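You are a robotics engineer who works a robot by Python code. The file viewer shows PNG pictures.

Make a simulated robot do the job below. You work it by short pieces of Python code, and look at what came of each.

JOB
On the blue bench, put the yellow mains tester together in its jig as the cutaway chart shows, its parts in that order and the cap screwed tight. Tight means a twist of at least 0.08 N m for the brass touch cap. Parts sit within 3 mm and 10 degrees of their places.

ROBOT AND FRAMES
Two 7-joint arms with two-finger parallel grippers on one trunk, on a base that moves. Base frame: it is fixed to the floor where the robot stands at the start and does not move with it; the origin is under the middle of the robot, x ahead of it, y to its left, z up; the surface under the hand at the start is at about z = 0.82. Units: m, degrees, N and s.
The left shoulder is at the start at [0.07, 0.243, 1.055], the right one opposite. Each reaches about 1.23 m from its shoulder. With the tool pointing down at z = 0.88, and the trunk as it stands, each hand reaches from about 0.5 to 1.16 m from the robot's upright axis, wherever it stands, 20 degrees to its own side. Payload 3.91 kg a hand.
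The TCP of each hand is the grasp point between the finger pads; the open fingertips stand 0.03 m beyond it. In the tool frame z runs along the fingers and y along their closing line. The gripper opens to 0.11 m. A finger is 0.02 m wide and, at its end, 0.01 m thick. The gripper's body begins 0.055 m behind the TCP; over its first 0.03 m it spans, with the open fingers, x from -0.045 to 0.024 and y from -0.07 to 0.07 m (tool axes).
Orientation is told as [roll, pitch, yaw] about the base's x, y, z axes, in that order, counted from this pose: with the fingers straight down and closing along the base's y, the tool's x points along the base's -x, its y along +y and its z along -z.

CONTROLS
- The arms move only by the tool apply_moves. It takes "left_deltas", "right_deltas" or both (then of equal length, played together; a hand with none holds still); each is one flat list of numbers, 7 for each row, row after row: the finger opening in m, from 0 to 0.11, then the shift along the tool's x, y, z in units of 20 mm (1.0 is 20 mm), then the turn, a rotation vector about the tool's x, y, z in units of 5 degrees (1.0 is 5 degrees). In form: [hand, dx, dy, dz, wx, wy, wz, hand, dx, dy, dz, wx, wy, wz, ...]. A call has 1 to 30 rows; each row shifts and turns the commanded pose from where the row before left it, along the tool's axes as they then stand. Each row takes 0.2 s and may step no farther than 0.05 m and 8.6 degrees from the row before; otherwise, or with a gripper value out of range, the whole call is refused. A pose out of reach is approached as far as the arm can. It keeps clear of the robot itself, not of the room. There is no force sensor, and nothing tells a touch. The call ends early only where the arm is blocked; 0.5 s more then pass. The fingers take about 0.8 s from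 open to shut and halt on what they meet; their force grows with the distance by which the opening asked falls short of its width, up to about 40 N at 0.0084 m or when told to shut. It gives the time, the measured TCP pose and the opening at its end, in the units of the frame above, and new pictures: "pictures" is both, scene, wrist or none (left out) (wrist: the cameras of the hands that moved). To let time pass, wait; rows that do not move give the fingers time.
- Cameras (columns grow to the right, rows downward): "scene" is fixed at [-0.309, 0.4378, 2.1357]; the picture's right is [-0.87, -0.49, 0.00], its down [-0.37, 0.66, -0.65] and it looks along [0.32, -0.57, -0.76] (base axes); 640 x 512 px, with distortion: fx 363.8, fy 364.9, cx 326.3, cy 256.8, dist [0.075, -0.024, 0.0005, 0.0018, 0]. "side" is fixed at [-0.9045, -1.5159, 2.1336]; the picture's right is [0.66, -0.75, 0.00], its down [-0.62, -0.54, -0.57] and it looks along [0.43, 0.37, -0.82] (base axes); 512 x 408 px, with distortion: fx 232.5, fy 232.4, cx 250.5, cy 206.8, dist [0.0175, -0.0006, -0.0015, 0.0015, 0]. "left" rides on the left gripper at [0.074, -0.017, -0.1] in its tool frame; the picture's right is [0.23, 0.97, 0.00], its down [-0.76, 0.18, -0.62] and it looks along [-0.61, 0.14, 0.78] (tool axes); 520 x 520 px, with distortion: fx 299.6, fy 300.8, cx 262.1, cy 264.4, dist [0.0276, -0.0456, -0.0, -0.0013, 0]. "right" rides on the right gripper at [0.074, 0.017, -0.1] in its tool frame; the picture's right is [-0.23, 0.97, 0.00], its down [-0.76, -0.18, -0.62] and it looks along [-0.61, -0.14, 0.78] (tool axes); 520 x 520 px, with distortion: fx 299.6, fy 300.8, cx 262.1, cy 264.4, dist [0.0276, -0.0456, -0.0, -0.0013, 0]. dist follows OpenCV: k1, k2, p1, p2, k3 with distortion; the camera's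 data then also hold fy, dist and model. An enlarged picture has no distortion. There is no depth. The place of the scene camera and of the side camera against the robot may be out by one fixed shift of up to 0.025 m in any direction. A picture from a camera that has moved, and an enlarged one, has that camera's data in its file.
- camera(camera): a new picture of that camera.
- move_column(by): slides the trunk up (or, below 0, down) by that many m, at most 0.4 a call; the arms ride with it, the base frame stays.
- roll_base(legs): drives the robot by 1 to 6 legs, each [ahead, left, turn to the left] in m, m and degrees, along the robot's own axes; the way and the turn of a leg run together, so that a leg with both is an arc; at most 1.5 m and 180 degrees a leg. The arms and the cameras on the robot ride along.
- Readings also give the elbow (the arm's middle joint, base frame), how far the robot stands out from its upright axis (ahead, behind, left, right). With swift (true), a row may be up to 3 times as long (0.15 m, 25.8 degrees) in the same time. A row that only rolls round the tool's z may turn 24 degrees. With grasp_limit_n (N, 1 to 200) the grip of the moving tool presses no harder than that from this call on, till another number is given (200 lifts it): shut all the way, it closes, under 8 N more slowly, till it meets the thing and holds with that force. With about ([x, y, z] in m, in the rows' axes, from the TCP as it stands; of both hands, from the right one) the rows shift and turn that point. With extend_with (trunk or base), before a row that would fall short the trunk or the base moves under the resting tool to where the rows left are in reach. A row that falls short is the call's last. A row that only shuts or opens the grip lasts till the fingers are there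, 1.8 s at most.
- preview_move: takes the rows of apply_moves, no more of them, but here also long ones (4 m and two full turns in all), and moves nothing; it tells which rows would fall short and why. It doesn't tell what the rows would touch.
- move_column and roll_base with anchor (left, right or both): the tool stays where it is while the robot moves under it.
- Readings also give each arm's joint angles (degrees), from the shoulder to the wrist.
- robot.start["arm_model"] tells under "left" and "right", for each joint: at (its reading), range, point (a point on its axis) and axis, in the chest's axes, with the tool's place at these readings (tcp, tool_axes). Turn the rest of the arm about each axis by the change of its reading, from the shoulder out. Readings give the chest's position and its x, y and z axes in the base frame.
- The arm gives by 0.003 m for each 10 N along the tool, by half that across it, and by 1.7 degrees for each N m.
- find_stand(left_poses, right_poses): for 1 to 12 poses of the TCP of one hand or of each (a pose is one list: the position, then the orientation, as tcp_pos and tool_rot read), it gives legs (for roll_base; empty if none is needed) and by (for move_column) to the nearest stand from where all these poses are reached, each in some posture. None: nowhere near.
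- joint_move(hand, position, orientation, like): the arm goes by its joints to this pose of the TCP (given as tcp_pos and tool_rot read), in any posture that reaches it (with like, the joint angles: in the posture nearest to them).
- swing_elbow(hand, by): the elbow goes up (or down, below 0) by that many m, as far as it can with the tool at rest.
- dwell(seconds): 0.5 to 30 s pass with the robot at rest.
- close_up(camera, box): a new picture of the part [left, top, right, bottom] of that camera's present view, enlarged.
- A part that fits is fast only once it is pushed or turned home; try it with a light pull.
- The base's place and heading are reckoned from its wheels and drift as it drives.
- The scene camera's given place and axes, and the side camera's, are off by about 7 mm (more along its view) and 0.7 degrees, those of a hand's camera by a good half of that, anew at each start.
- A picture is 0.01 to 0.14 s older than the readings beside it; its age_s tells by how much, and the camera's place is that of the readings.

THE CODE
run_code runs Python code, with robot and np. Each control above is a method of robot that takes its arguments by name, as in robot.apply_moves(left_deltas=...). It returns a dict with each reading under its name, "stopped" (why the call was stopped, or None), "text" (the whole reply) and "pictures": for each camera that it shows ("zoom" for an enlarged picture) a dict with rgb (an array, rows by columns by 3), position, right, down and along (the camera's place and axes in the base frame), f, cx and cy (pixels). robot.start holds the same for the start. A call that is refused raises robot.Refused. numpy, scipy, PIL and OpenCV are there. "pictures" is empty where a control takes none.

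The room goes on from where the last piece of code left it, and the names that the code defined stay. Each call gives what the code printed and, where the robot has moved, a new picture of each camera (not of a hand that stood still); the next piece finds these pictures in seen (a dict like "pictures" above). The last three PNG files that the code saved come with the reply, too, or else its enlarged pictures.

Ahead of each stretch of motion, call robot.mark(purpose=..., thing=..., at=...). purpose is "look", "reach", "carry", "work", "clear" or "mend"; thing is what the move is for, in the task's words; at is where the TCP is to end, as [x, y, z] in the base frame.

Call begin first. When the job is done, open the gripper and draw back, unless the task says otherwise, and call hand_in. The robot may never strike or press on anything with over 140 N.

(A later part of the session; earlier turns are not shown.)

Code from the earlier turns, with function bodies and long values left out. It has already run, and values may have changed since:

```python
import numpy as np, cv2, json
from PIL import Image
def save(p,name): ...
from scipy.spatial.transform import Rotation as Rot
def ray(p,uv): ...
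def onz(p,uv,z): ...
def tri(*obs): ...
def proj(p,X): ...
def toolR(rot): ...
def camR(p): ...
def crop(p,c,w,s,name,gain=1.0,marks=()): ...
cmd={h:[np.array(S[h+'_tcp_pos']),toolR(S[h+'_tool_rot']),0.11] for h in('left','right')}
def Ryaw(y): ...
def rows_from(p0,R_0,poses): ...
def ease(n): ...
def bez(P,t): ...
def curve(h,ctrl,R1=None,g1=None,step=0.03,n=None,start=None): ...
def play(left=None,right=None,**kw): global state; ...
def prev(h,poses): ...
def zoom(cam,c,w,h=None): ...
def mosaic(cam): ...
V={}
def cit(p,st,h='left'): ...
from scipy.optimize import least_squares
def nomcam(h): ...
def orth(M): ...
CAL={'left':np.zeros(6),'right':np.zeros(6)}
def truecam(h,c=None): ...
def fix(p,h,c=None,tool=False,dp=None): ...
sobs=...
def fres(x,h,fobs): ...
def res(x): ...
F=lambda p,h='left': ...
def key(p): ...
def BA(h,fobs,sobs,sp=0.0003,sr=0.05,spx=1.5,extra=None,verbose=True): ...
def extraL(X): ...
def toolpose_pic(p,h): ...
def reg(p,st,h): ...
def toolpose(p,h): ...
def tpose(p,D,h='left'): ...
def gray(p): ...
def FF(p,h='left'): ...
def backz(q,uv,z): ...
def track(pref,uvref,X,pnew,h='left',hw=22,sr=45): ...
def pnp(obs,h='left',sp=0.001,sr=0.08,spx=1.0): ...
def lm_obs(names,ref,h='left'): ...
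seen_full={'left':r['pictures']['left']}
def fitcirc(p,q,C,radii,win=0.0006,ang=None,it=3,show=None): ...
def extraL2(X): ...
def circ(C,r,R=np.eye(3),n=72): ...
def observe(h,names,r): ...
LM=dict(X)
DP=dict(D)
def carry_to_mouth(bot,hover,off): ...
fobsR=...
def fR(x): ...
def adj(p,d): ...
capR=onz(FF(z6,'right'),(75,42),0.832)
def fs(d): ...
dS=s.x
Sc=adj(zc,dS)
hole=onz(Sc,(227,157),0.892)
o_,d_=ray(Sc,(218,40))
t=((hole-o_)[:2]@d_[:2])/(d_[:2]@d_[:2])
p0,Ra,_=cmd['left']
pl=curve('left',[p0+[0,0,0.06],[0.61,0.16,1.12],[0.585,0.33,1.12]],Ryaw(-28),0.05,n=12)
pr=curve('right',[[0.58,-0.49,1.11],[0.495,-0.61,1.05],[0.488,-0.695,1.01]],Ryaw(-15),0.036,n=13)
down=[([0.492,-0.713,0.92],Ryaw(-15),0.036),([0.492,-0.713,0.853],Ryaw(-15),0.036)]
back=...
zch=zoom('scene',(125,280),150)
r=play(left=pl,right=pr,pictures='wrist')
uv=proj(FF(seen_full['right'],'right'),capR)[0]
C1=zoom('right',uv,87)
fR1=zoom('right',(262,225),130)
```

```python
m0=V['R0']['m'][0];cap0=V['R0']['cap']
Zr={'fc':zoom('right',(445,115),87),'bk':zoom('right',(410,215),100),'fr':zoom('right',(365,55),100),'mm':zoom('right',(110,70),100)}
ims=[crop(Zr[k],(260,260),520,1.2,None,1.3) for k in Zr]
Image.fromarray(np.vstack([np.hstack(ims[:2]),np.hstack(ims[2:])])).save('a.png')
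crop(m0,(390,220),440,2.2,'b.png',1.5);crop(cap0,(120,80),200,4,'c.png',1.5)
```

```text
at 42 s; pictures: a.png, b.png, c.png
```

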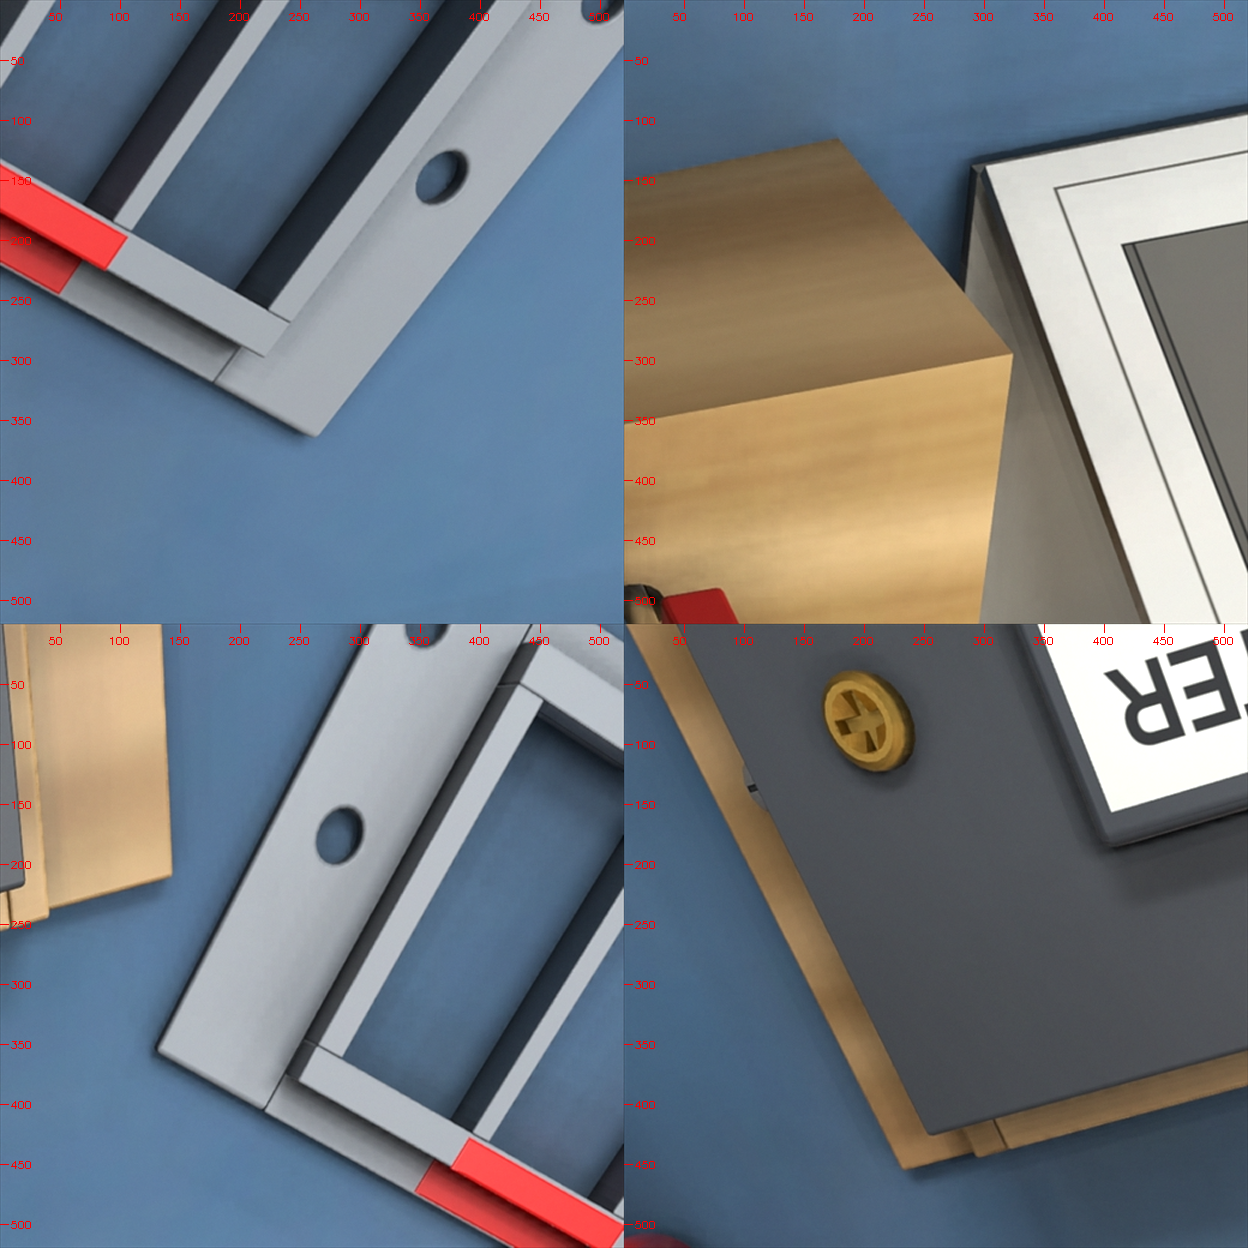

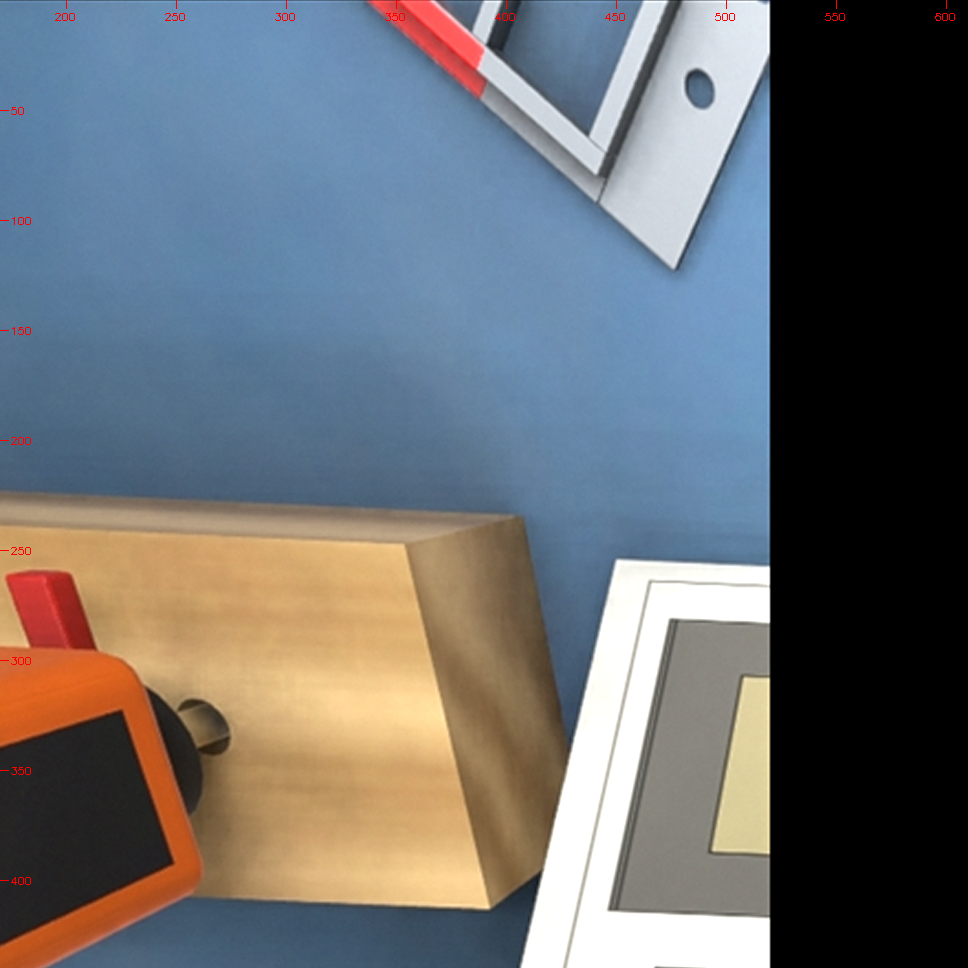

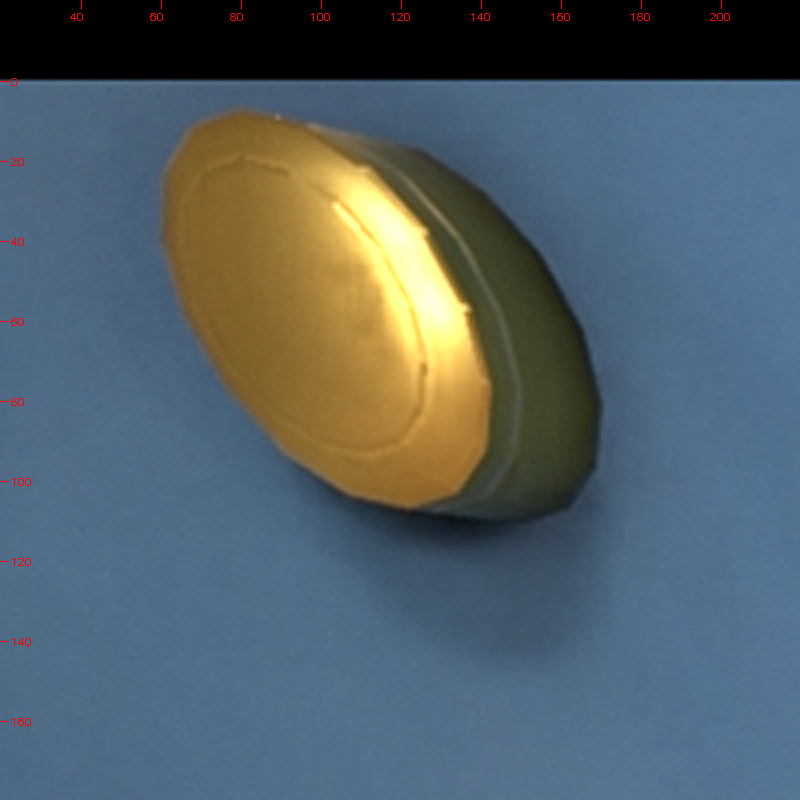

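```python
fobsR+=[(fR1,.036,-1,'n',(88,224)),(fR1,.036,-1,'c',(115,220)),(fR1,.036,-1,'f',(159,346)),(fR1,.036,1,'n',(446,151)),(fR1,.036,1,'c',(417,157.5))]
sR={'fc':[(m0,(477,122)),(Zr['fc'],(264,363))],'fh':[(m0,(488,39.5)),(Zr['fc'],(368,147))],'fk':[(m0,(442,79)),(Zr['fc'],(220,297))],
'red':[(m0,(386.5,31.5)),(Zr['fc'],(88,224))],'bt':[(m0,(354,246.5)),(Zr['bk'],(324,294.5))],'bb':[(m0,(407.5,234)),(Zr['bk'],(178,115))],
'ch':[(m0,(465.5,263.5)),(Zr['bk'],(359.5,156.5))],'ch2':[(m0,(474,281)),(Zr['bk'],(415,203))],
'capring':[(cap0,(95.3,56)),(C1,(261.5,262.5))],'capedge':[(cap0,(101,57)),(C1,(261.5,258))]}
def exR(X): return list((X['capring']-X['capedge'])[:2]/1e-4)
cR,XR,DR,s=BA('right',fobsR,sR,sp=0.0007,sr=0.08,spx=1.0,extra=exR)
CAL['right']=cR.copy();DP.update(DR)
q=FF(C1,'right');Ce=XR['capedge']
print('radius',np.linalg.norm(onz(q,(200.5,252),Ce[2])-onz(q,(322.5,264),Ce[2]))/2)
ims=[]
for p in (C1,cap0):
    q=FF(p,'right');ims.append(crop(p,proj(q,Ce)[0]+[0,-10],190,4,None,1.4,marks=np.vstack([proj(q,circ([Ce[0],Ce[1],z],0.009,n=48)) for z in(Ce[2],Ce[2]-0.010)])))
Image.fromarray(np.hstack(ims)).save('a.png')
```

```text
cal [ 3.06 -2.24 -0.16] [-0.11 -0.12 -0.3 ] sd [0.65 0.59 0.54] [0.19 0.27 0.12] [0.0097 0.0006 0.0042 0.0302] cost 5.9 dof 30
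fc [ 0.5645 -0.5455  0.8193] [1.4 1.  1.6]
fh [ 0.5388 -0.5279  0.8194] [1.4 1.  1.7]
fk [ 0.5474 -0.5531  0.8262] [1.4 1.  1.6]
red [ 0.5271 -0.5695  0.8267] [1.3 1.  1.7]
bt [ 0.5976 -0.6008  0.8873] [1.2 0.9 1.3]
bb [ 0.5978 -0.6011  0.817 ] [1.5 1.1 1.6]
ch [ 0.6163 -0.5736  0.8284] [1.5 1.1 1.6]
ch2 [ 0.6238 -0.5689  0.8393] [1.5 1.  1.5]
capring [ 0.4953 -0.7127  0.8298] [1.3 1.1 2.1]
capedge [ 0.4953 -0.7127  0.8277] [1.3 1.1 2.1]
(np.float64(0.4197), np.float64(-0.6594), np.float64(1.1125)) [ 0.07 -0.22  0.22] [-0.012 -0.006  0.015]
(np.float64(0.6069), np.float64(-0.4251), np.float64(1.2842)) [-0.07  0.22 -0.22] [ 0.033 -0.001 -0.028]
[ 0.2  0.2 -0.8 -0.1  0.4 -0.  -0.3 -0.2  0.1 -0.4 -0.1  0.5  0.4 -0.1
 -0.1 -0.2  0.4 -0.  -0.2  0.3]
radius 0.009550037217029687
at 42 s; pictures: a.png
```

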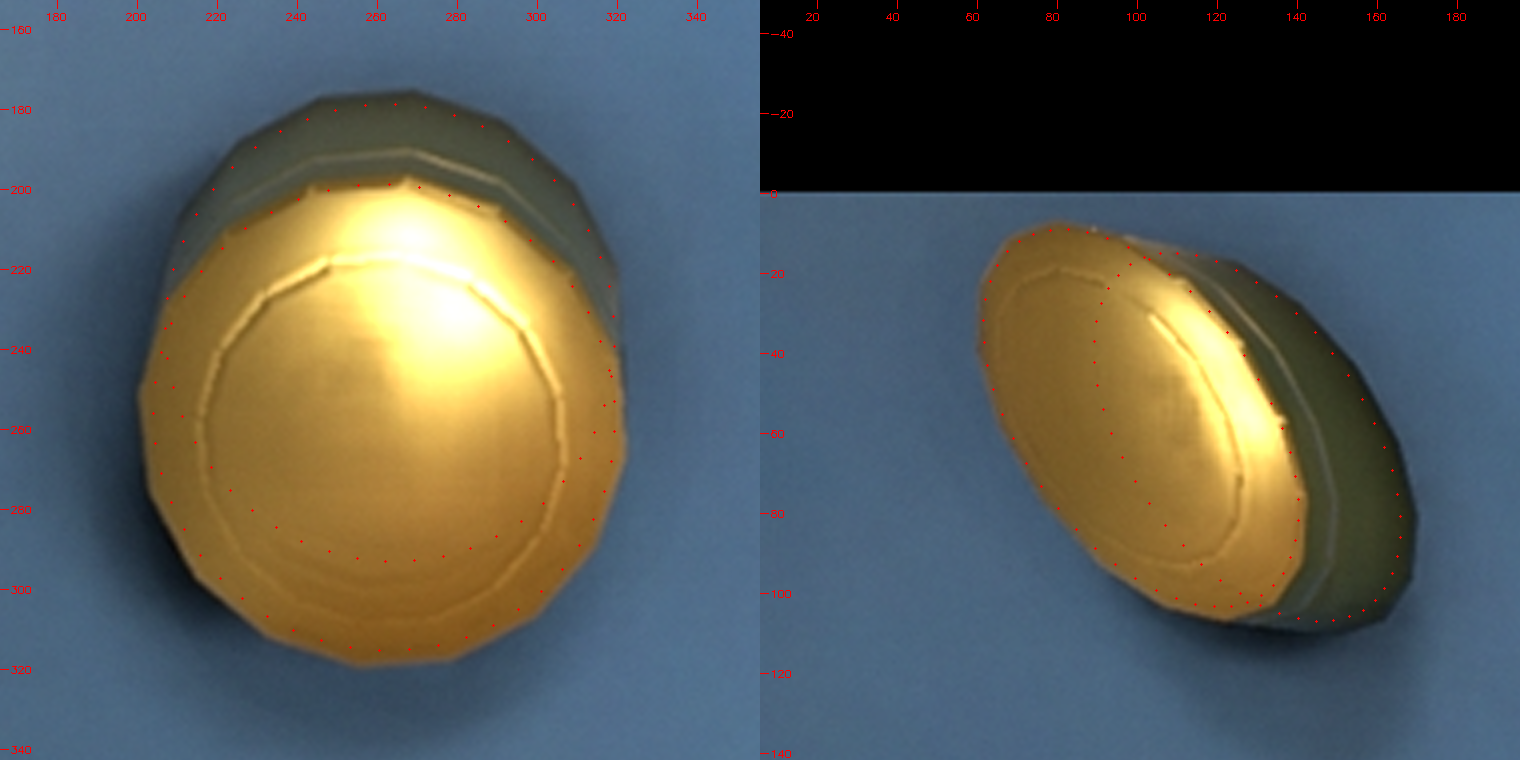

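```python
robot.mark(purpose='reach',thing='brass touch cap',at=[0.4945,-0.7127,0.853])
offR=np.array([-0.0017,0.0,0.001])
g=np.array([0.4945,-0.7127,0.885])-offR
r=play(right=curve('right',[[0.495,-0.711,0.97],g],Ryaw(-15),0.032,step=0.02),pictures='wrist')
reg(r['pictures']['right'],r,'right');seen_full['right']=r['pictures']['right']
qf=FF(seen_full['right'],'right')
ZR2={k:zoom('right',proj(qf,XR[k])[0],87) for k in('fc','fh','fk','red','bb','capedge')}
ims=[crop(ZR2[k],proj(FF(ZR2[k],'right'),XR[k])[0],240 if k=='capedge' else 120,2 if k=='capedge' else 4,None,1.3,marks=proj(FF(ZR2[k],'right'),XR[k])) for k in ZR2]
Image.fromarray(np.vstack([np.hstack(ims[:3]),np.hstack(ims[3:])])).save('a.png')
crop(ZR2['capedge'],proj(FF(ZR2['capedge'],'right'),XR['capedge'])[0],300,3,'b.png',1.3)
```

```text
right cmd [ 0.4962 -0.7127  0.884 ] meas [0.4947, -0.7132, 0.8845] [0.1, 0.0, -14.9] w 0.0331 q [104.1, 102.2, -99.1, 114.0, -90.9, 95.2, -153.1]
clock 44.1 stopped None chest [0.0062, -0.0016, 1.0563]
at 44 s; pictures: scene, right, side, a.png, b.png
```

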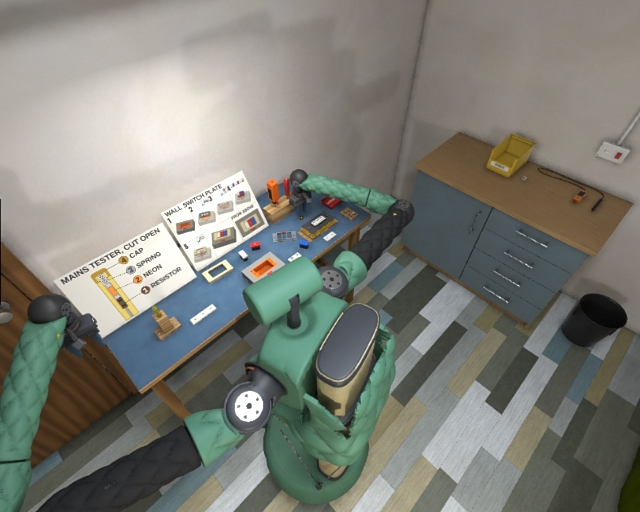

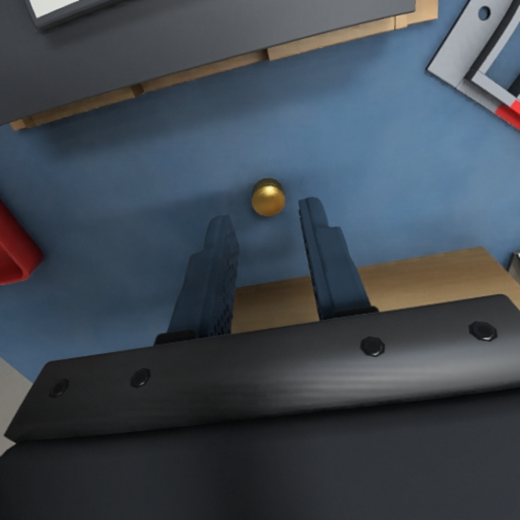

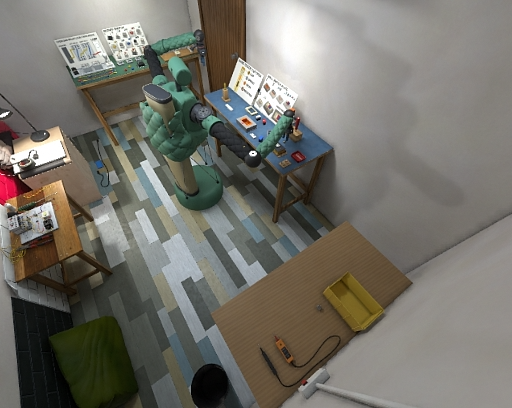

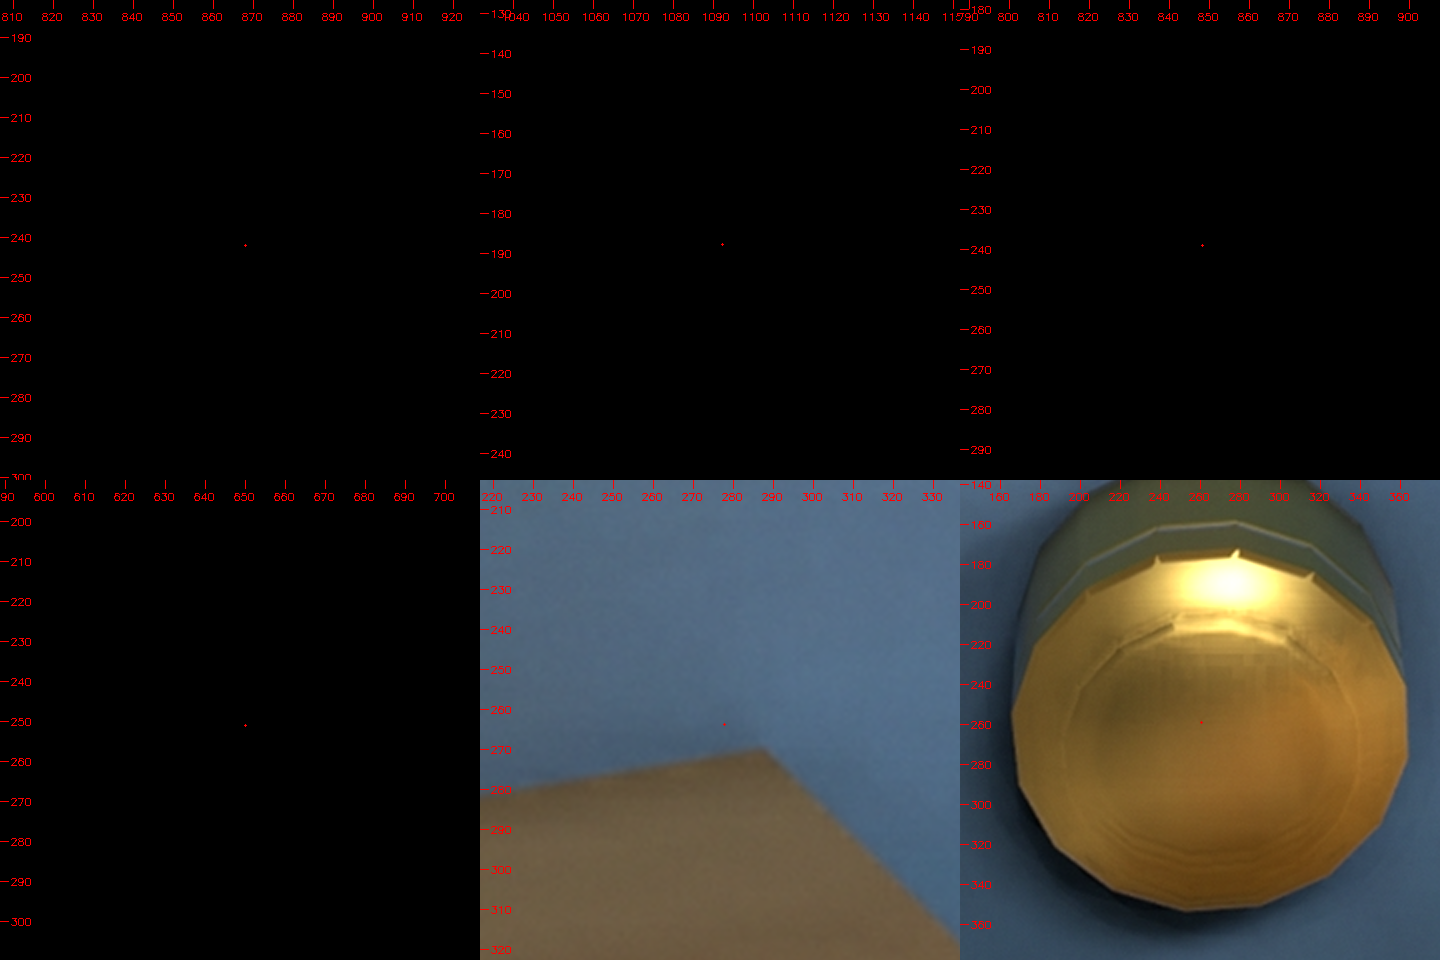

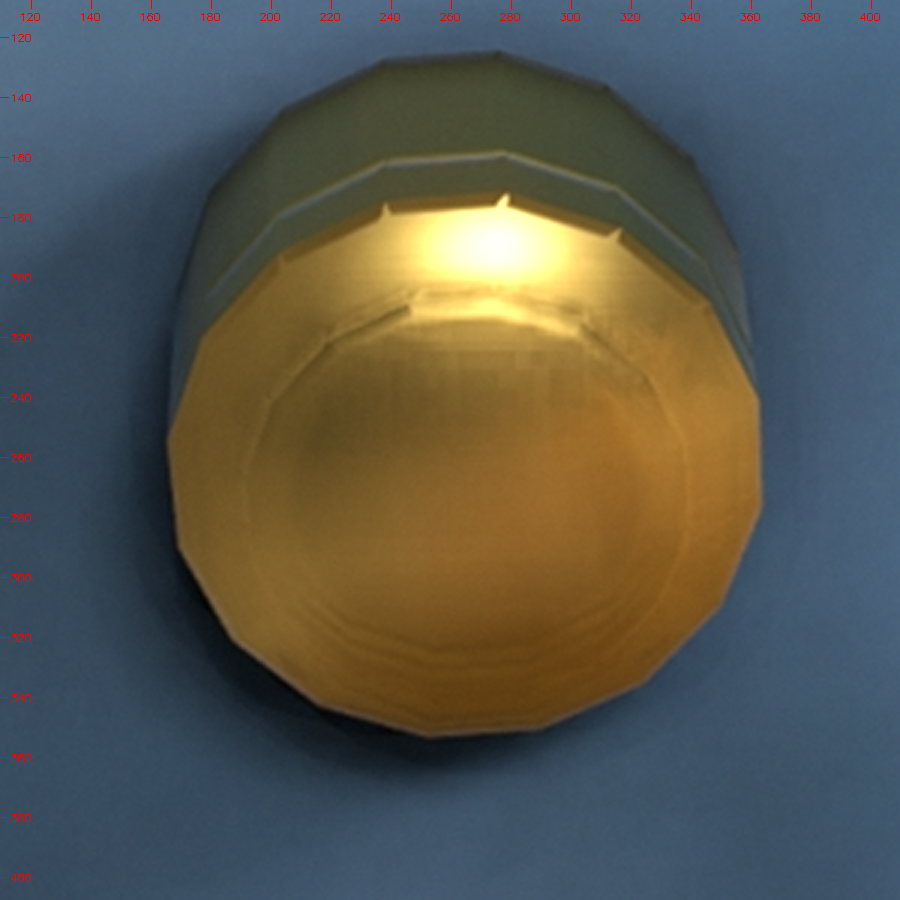

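```python
C2=ZR2['capedge']
Fa=zoom('right',(465,55),110);crop(Fa,(260,260),520,1.7,'a.png',1.2)
Fb=zoom('right',(268,215),110);crop(Fb,(260,260),520,1.7,'b.png',1.6)
```

```text
at 44 s; pictures: a.png, b.png
```

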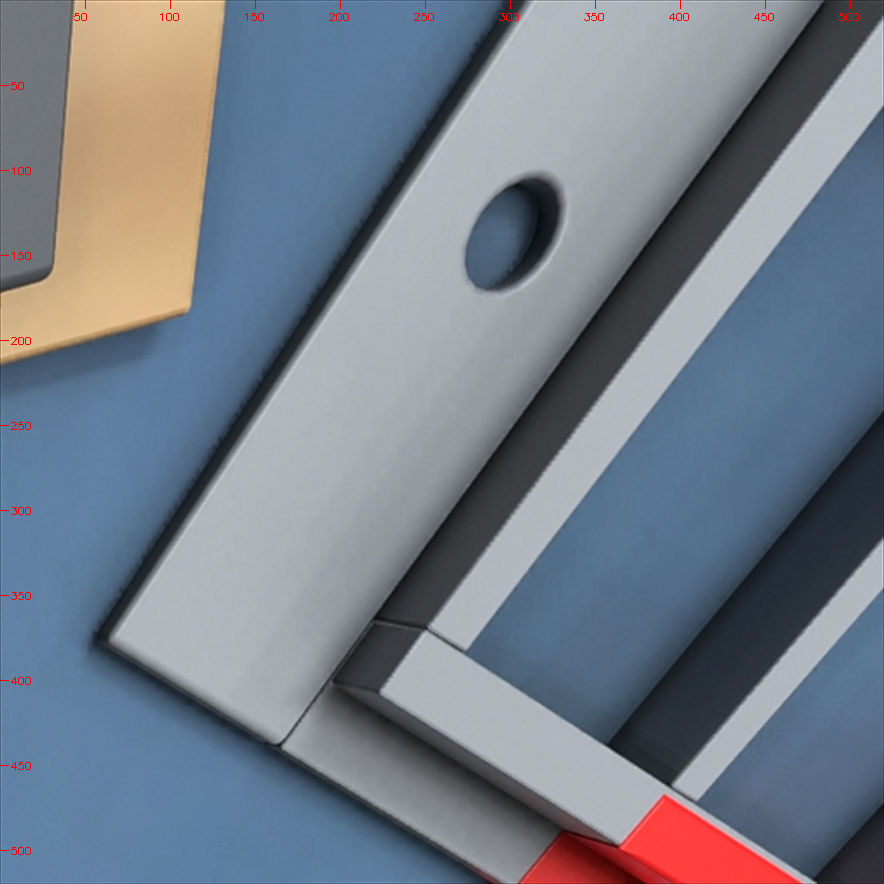

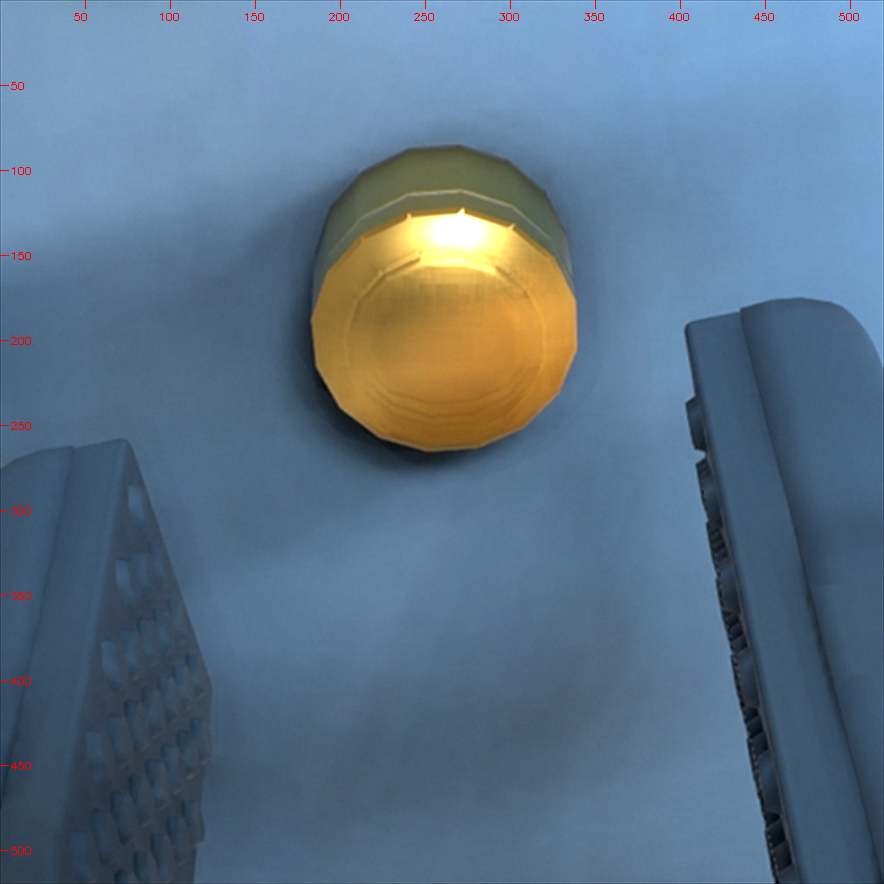

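```python
v2=[(166,254),(177,221),(203,192),(238,174),(279,171),(316,183),(346,209),(363,241),(364,276),(350,310),(325,335),(290,350),(253,353),(217,343),(187,320),(169,290)]
v1=[(200.5,252),(207,229),(222,210),(243.5,199),(267.5,196.5),(291,204),(309,221),(320,242),(322.5,264),(316,288),(300,307),(279,318),(255,319.5),(233,312),(214,297),(203,275)]
sR['bb'].append((ZR2['bb'],(287.5,269.5)))
sR['f2']=[(Zr['fr'],(131,354)),(Fa,(64,376))];sR['fh2']=[(Zr['fr'],(283,176)),(Fa,(303,137))];sR['fk2']=[(Zr['fr'],(264,351)),(Fa,(251,369))]
sR['red2']=[(Zr['fr'],(391,428)),(Fa,(390,467))];sR['mj']=[(Zr['fr'],(143,209)),(Fa,(112,182))]
for i in range(16): sR['v%d'%i]=[(C1,v1[i]),(C2,v2[i])]
sR['vb3']=[(C1,(246,177)),(C2,(238,127.5))];sR['vb4']=[(C1,(270,175)),(C2,(276,124.5))];sR['vb5']=[(C1,(291,182)),(C2,(312,136))]
def exR(X):
    Vs=np.array([X['v%d'%i] for i in range(16)]);c=Vs.mean(0)
    r=list((X['capring']-X['capedge'])[:2]/1e-4)+list((c-X['capedge'])/1.5e-4)+list((Vs[:,2]-c[2])/5e-5)
    rad=np.linalg.norm(Vs[:,:2]-c[:2],axis=1);r+=list((rad-rad.mean())/5e-5)
    for i in(3,4,5): r+=list((X['vb%d'%i]-X['v%d'%i])[:2]/1e-4)+[(X['vb%d'%i][2]-X['bb'][2])/2e-4]
    r+=[(X['bb'][2]-0.820)/0.0015]
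    return r
cR,XR,DR,s=BA('right',fobsR,sR,sp=0.0007,sr=0.08,spx=1.0,extra=exR,verbose=False)
print(cR[:3]*1e3,np.degrees(cR[3:]),s.cost*2,len(s.fun)-len(s.x))
CAL['right']=cR.copy();DP.update(DR)
Vs=np.array([XR['v%d'%i] for i in range(16)]);Cc=Vs.mean(0);print(Cc,np.linalg.norm(Vs[:,:2]-Cc[:2],axis=1).mean(),XR['bb'],XR['vb4'],XR['capring'])
for k,d in DR.items():print((d[:3]*1e3).round(2),np.degrees(d[3:]).round(2))
P,R=tpose(C2,DP,'right');print(P,R.T@(Cc-P),R.T@(XR['vb4']-P))
```

```text
[ 2.99119623 -2.15999675 -0.30340509] [-0.08092189 -0.07218441 -0.29613584] 24.857449213059752 101
[ 0.49509047 -0.71220819  0.82954504] 0.009504857945766075 [ 0.5971588  -0.60097807  0.81874328] [ 0.48727542 -0.70679205  0.81873323] [ 0.49502274 -0.71215299  0.83151902]
[0.32 0.02 0.58] [ 0.01 -0.03  0.01]
[-0.14 -0.01 -0.02] [-0.02  0.02  0.01]
[-0.18 -0.   -0.28] [ 0.02  0.   -0.04]
[ 0.49456057 -0.71321378  0.88447776] [-0.0002916   0.00101398  0.05493435] [0.00864637 0.00421841 0.0657579 ]
at 44 s; pictures: none, as the robot has not moved
```

```python
LM.update({'R_'+k:v for k,v in XR.items()});sobs.update({'R_'+k:v for k,v in sR.items()})
want=np.array([Cc[0],Cc[1],XR['vb4'][2]+0.0325])
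G=cmd['right'][0]+want-P
r=play(right=curve('right',[G],None,0.028,n=4)+[(G,cmd['right'][1],0.028)],pictures='wrist')
reg(r['pictures']['right'],r,'right');seen_full['right']=r['pictures']['right']
o=lm_obs(['R_f2','R_mj','R_fk2','R_v4','R_v12','R_v0','R_v8','R_vb4'],None,'right');P,R=pnp(o,'right')
print(R.T@(Cc-P),R.T@(XR['vb4']-P))
C3_=zoom('right',(270,235),100);q=FF(C3_,'right');crop(C3_,(260,240),440,2,'a.png',1.4,marks=proj(q,np.vstack([Vs,[XR['vb%d'%i] for i in(3,4,5)]])))
```

```text
right cmd [ 0.4967 -0.7117  0.8508] meas [0.4978, -0.7112, 0.8519] [-0.4, -0.1, -14.9] w 0.029 q [101.5, 102.1, -100.8, 114.2, -92.4, 91.1, -152.8]
clock 45.4 stopped None chest [0.0062, -0.0014, 1.0562]
R_f2 [238.2 302.3] 0.98; R_mj [229.6 177.2] 0.99; R_fk2 [488.2 285.6] 0.99; R_v4 [265.6 278.2] 0.99; R_v12 [266.6 276. ] 0.9; R_v0 [264.9 297.4] 0.91; R_v8 [266.1 282.3] 0.96; R_vb4 [263.3 277. ] 0.94; 
pnp d [-1.4   0.27 -1.08] [ 0.1  -0.09 -0.14] sd [0.07 0.05 0.09] res [ -0.1  -0.8  -0.5   0.2   0.6   0.4   0.    4.1  -0.    3.5  -1.3 -12.7
   0.2   1.3   1.1   4.1] TCP [ 0.4964  -0.71093  0.85082]
[ 0.00101163 -0.00150122  0.02127723] [0.01000277 0.0017404  0.03204552]
at 45 s; pictures: scene, right, side, a.png
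```

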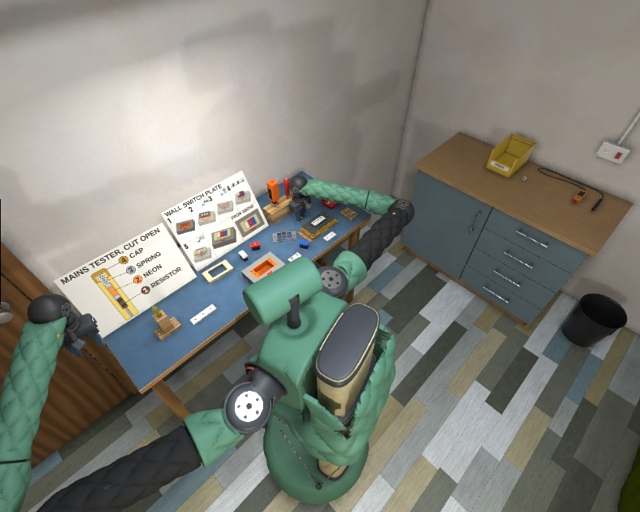

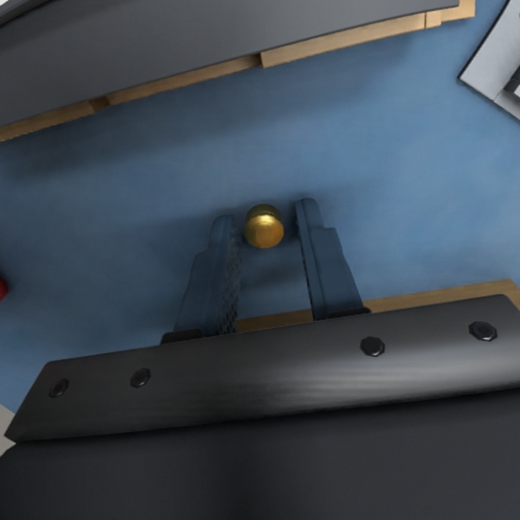

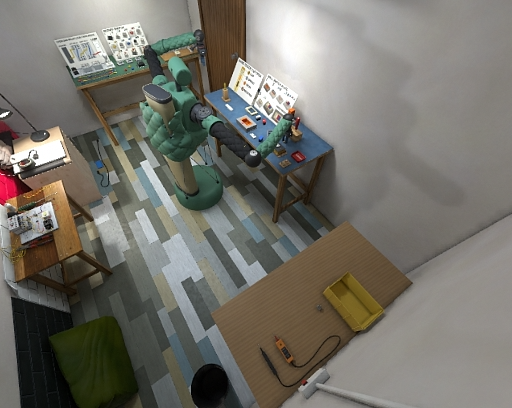

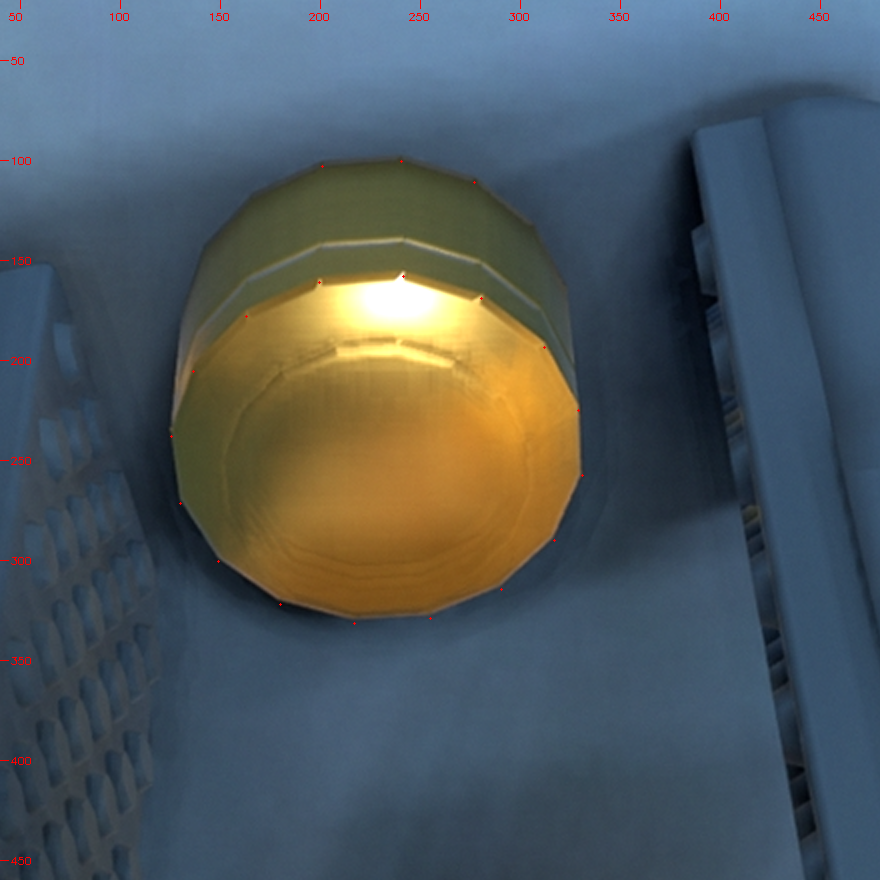

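```python
d=R@np.array([0.0009,-0.0014,0]);d[2]=0.0003
p0,Ra,_=cmd['right']
r=play(right=[(p0+d,Ra,0.025),(p0+d,Ra,0.025),(p0+d,Ra,0.0)],pictures='wrist',grasp_limit_n=14)
reg(r['pictures']['right'],r,'right');seen_full['right']=r['pictures']['right']
o=lm_obs(['R_f2','R_mj','R_fk2'],None,'right');P,R=pnp(o,'right')
print(R.T@(Cc-P),R.T@(XR['vb4']-P))
C4=zoom('right',(268,228),87);q=FF(C4,'right');crop(C4,(260,260),340,2.7,'a.png',1.4,marks=proj(q,np.vstack([Vs,[XR['vb%d'%i] for i in(3,4,5)]])))
```

```text
right cmd [ 0.4955 -0.7128  0.8511] meas [0.4965, -0.7124, 0.8525] [0.2, -0.3, -14.8] w 0.0187 q [101.5, 102.3, -100.7, 114.1, -92.1, 90.9, -153.1]
clock 46.8 stopped None chest [0.0062, -0.0014, 1.0562]
R_f2 [242.  303.7] 0.98; R_mj [230.7 188.9] 0.99; R_fk2 [495.8 286.2] 0.99; 
pnp d [-1.02  0.37 -1.39] [-0.01  0.01 -0.02] sd [0.18 0.19 0.36] res [ 0.3 -1.  -0.1  0.2 -0.2  0.7] TCP [ 0.49548 -0.71203  0.85111]
[ 0.00041845 -0.0003557   0.02156598] [0.00940932 0.00282989 0.03235121]
at 47 s; pictures: scene, right, side, a.png
```

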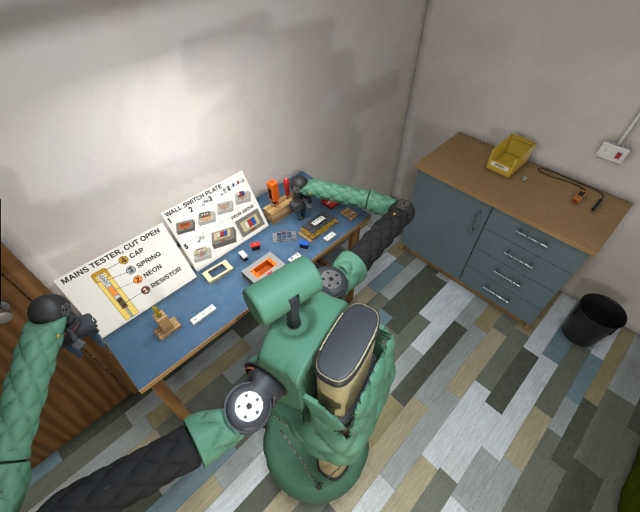

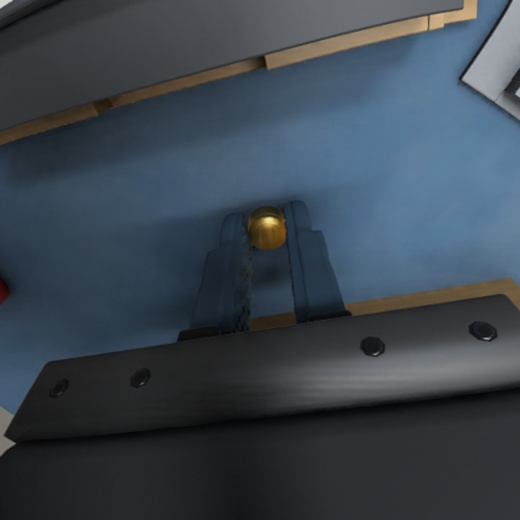

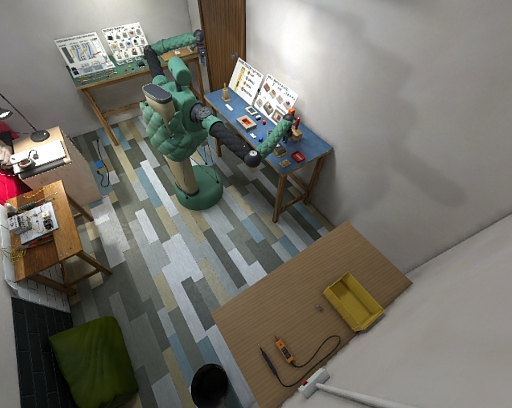

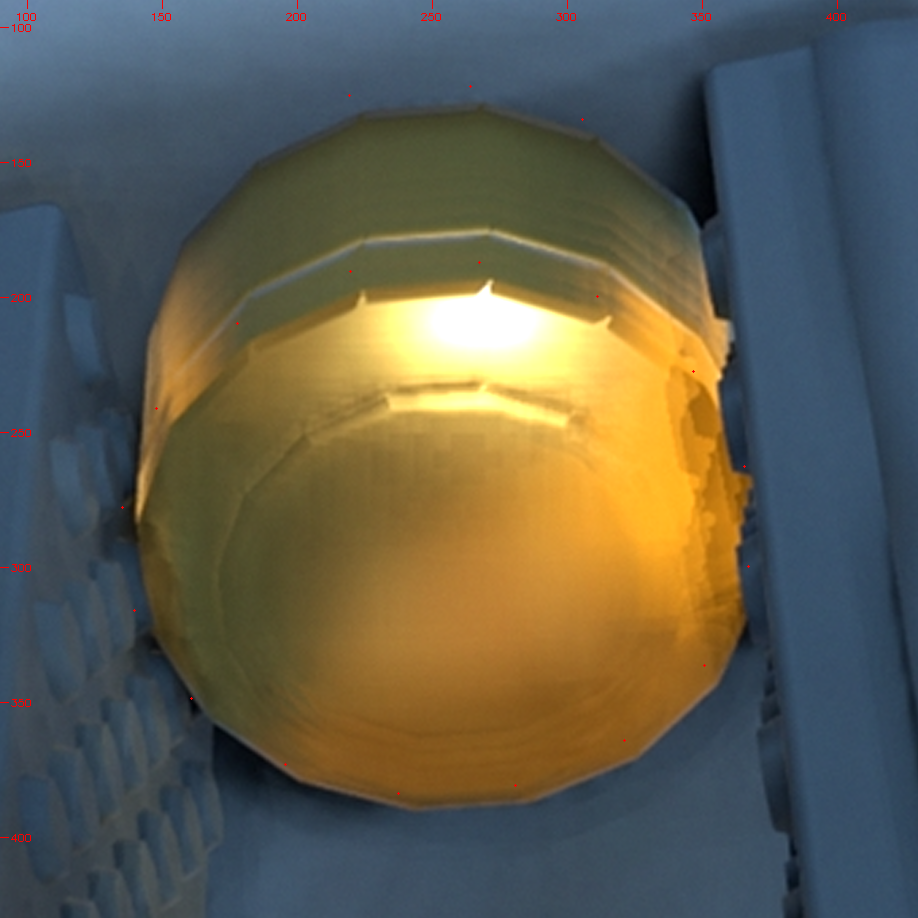

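```python
def capfit(p,top,botv,x0=None):
    qt=fix(p,'right',tool=True)
    def pts(x,idx,dz):
        a=x[5]-np.array(idx)*np.radians(22.5)*SG
        return x[:3]+Rot.from_rotvec([x[3],x[4],0]).apply(np.stack([0.0095*np.cos(a),0.0095*np.sin(a),np.full(len(a),dz)],1))
    def f(x):
        return np.r_[(proj(qt,pts(x,list(top),0))-np.array(list(top.values()))).ravel(),(proj(qt,pts(x,list(botv),0.0108))-np.array(list(botv.values()))).ravel(),x[3:5]/np.radians(1),(x[2]-0.02155)/0.0003]
    s=least_squares(f,np.array([0,0,0.0215,0,0,np.radians(-70)]),x_scale=1e-3);return s.x,s.fun
SG=-1
xc,fun=capfit(C4,{2:(183,218),3:(224,199),4:(271,194),5:(315,208),9:(356,343),10:(327,370),11:(288,387),12:(243,390),13:(202,379),14:(168,356)},{2:(186,149),3:(224,132),4:(269,128),5:(311,141)})
print(xc[:3]*1e3,np.degrees(xc[3:]),fun.round(1))
p0,Ra,_=cmd['right']
up=[(p0+[0,0,0.006],Ra,0.0),(p0+[0,0,0.022],Ra,0.0),(p0+[-0.001,0,0.048],Ra,0.0)]
Gh=np.array([0.621,0.101,1.053])
main=curve('right',[[0.47,-0.70,1.04],[0.46,-0.45,1.07],[0.53,-0.05,1.08],[0.615,0.09,1.10],Gh],Ryaw(76),0.0,n=26,start=up[-1])
# keep the yaw until the screwdrivers are passed
n=len(main);path=list(up)
for i,(q_,_,g_) in enumerate(main):
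    e=np.clip((i-3)/(n-7),0,1);e=0.5*e+0.5*(0.5-0.5*np.cos(np.pi*e))
    path.append((q_,Ryaw(-15+91*e),0.0))
st_=[np.linalg.norm(a[0]-b[0]) for a,b in zip(path[1:],path[:-1])];print(max(st_),len(path))
for q_,_,_ in path: print(q_.round(3),end=' ')
prev('right',path+[(Gh-[0,0,0.045],Ryaw(76),0.0)])
```

```text
[-0.30761762 -0.04560211 21.46972454] [ -0.4956154    0.46743195 -71.0669316 ] [-0.8 -0.4 -0.2 -0.3  0.1  1.   0.9 -0.5  0.5 -0.5 -0.3  0.2 -0.8 -0.5
  0.6 -0.4 -0.1 -0.1 -0.4 -0.1 -0.7  1.4  0.5  0.1  0.1  0.6  0.4 -0.4
 -0.5  0.5 -0.3]
0.044477551236044334 29
[ 0.495 -0.713  0.857] [ 0.495 -0.713  0.873] [ 0.494 -0.713  0.899] [ 0.491 -0.709  0.917] [ 0.488 -0.701  0.938] [ 0.485 -0.685  0.958] [ 0.482 -0.664  0.976] [ 0.48  -0.637  0.992] [ 0.48  -0.606  1.006] [ 0.481 -0.571  1.018] [ 0.482 -0.534  1.028] [ 0.485 -0.494  1.037] [ 0.489 -0.453  1.045] [ 0.493 -0.411  1.051] [ 0.499 -0.367  1.057] [ 0.505 -0.324  1.062] [ 0.512 -0.28   1.066] [ 0.52  -0.237  1.07 ] [ 0.528 -0.194  1.073] [ 0.537 -0.153  1.076] [ 0.547 -0.114  1.078] [ 0.557 -0.076  1.079] [ 0.567 -0.041  1.08 ] [ 0.577 -0.009  1.08 ] [0.587 0.021 1.079] [0.597 0.048 1.077] [0.606 0.071 1.074] [0.615 0.09  1.067] [0.621 0.101 1.053] every row is in reach
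at 47 s; pictures: scene, side
```

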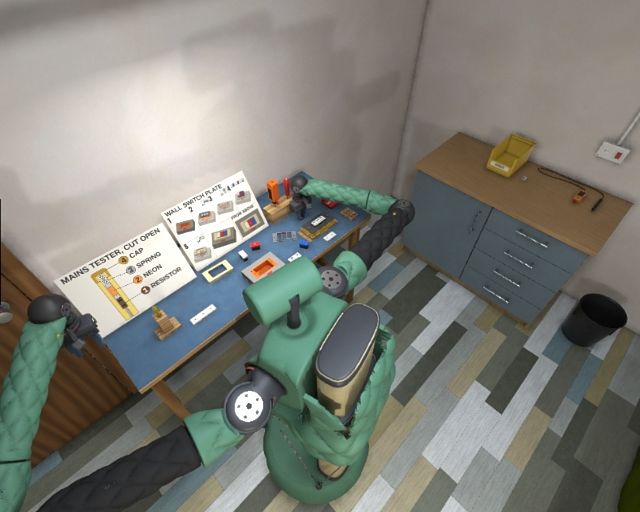

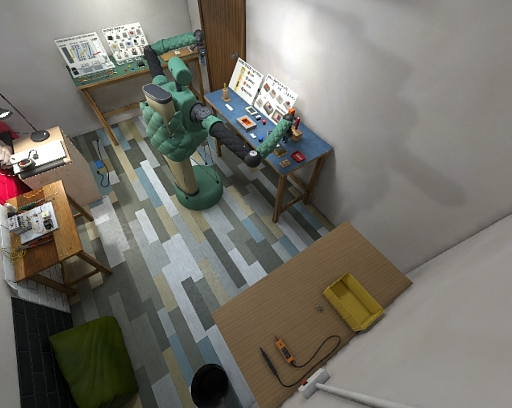

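```python
robot.mark(purpose='carry',thing='brass touch cap',at=[0.6207,0.1012,1.012])
r=play(right=path+[path[-1]],pictures='wrist')
print(r['text'])
reg(r['pictures']['right'],r,'right');seen_full['right']=r['pictures']['right']
D1=zoom('right',(265,210),100);crop(D1,(260,260),520,1.7,'a.png',1.3)
D1j=zoom('right',(255,125),110);crop(D1j,(260,260),520,1.7,'b.png',1.2)
rl=robot.camera(camera='left');seen_full['left']=rl['pictures']['left'];reg(seen_full['left'],r,'left')
E1=zoom('left',(45,265),87);crop(E1,(260,260),520,1.7,'c.png',1.2)
```

```text
right cmd [0.621 0.101 1.053] meas [0.6203, 0.1016, 1.055] [-0.2, 0.0, 76.1] w 0.0185 q [105.6, 20.7, -85.5, 109.0, -73.6, 94.6, -166.6]
clock 53.9 stopped None chest [0.0106, 0.0033, 1.0562]
clock: 53.9
left_tcp_pos: [0.5833, 0.3338, 1.1196]
left_tool_rot: [-0.2, -0.1, -27.8]
left_gripper_width: 0.0508
left_joint angles: [113.3, 65.9, -85.2, 121.8, -67.9, 106.3, -148.4]
left_elbow: [0.2998, 0.721, 1.1642]
right_tcp_pos: [0.6203, 0.1016, 1.055]
right_tool_rot: [-0.2, 0.0, 76.1]
right_gripper_width: 0.0185
right_joint angles: [105.6, 20.7, -85.5, 109.0, -73.6, 94.6, -166.6]
right_elbow: [0.5693, -0.3975, 1.2013]
right joints allow a turn about the tool's z of: [360.0, 0.0]
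trunk travel left (down, up): [-0.5, 0.44]
robot x, y, heading: [-0.0004, 0.0018, -0.3]
stands out: [0.688, 0.27, 0.809, 0.468]
chest position: [0.0106, 0.0033, 1.0562]
chest axes: [[1.0, 0.0, -0.0088], [-0.0001, 1.0, -0.0029], [0.0088, 0.0029, 1.0]]
at 54 s; pictures: scene, right, side, a.png, b.png, c.png
```

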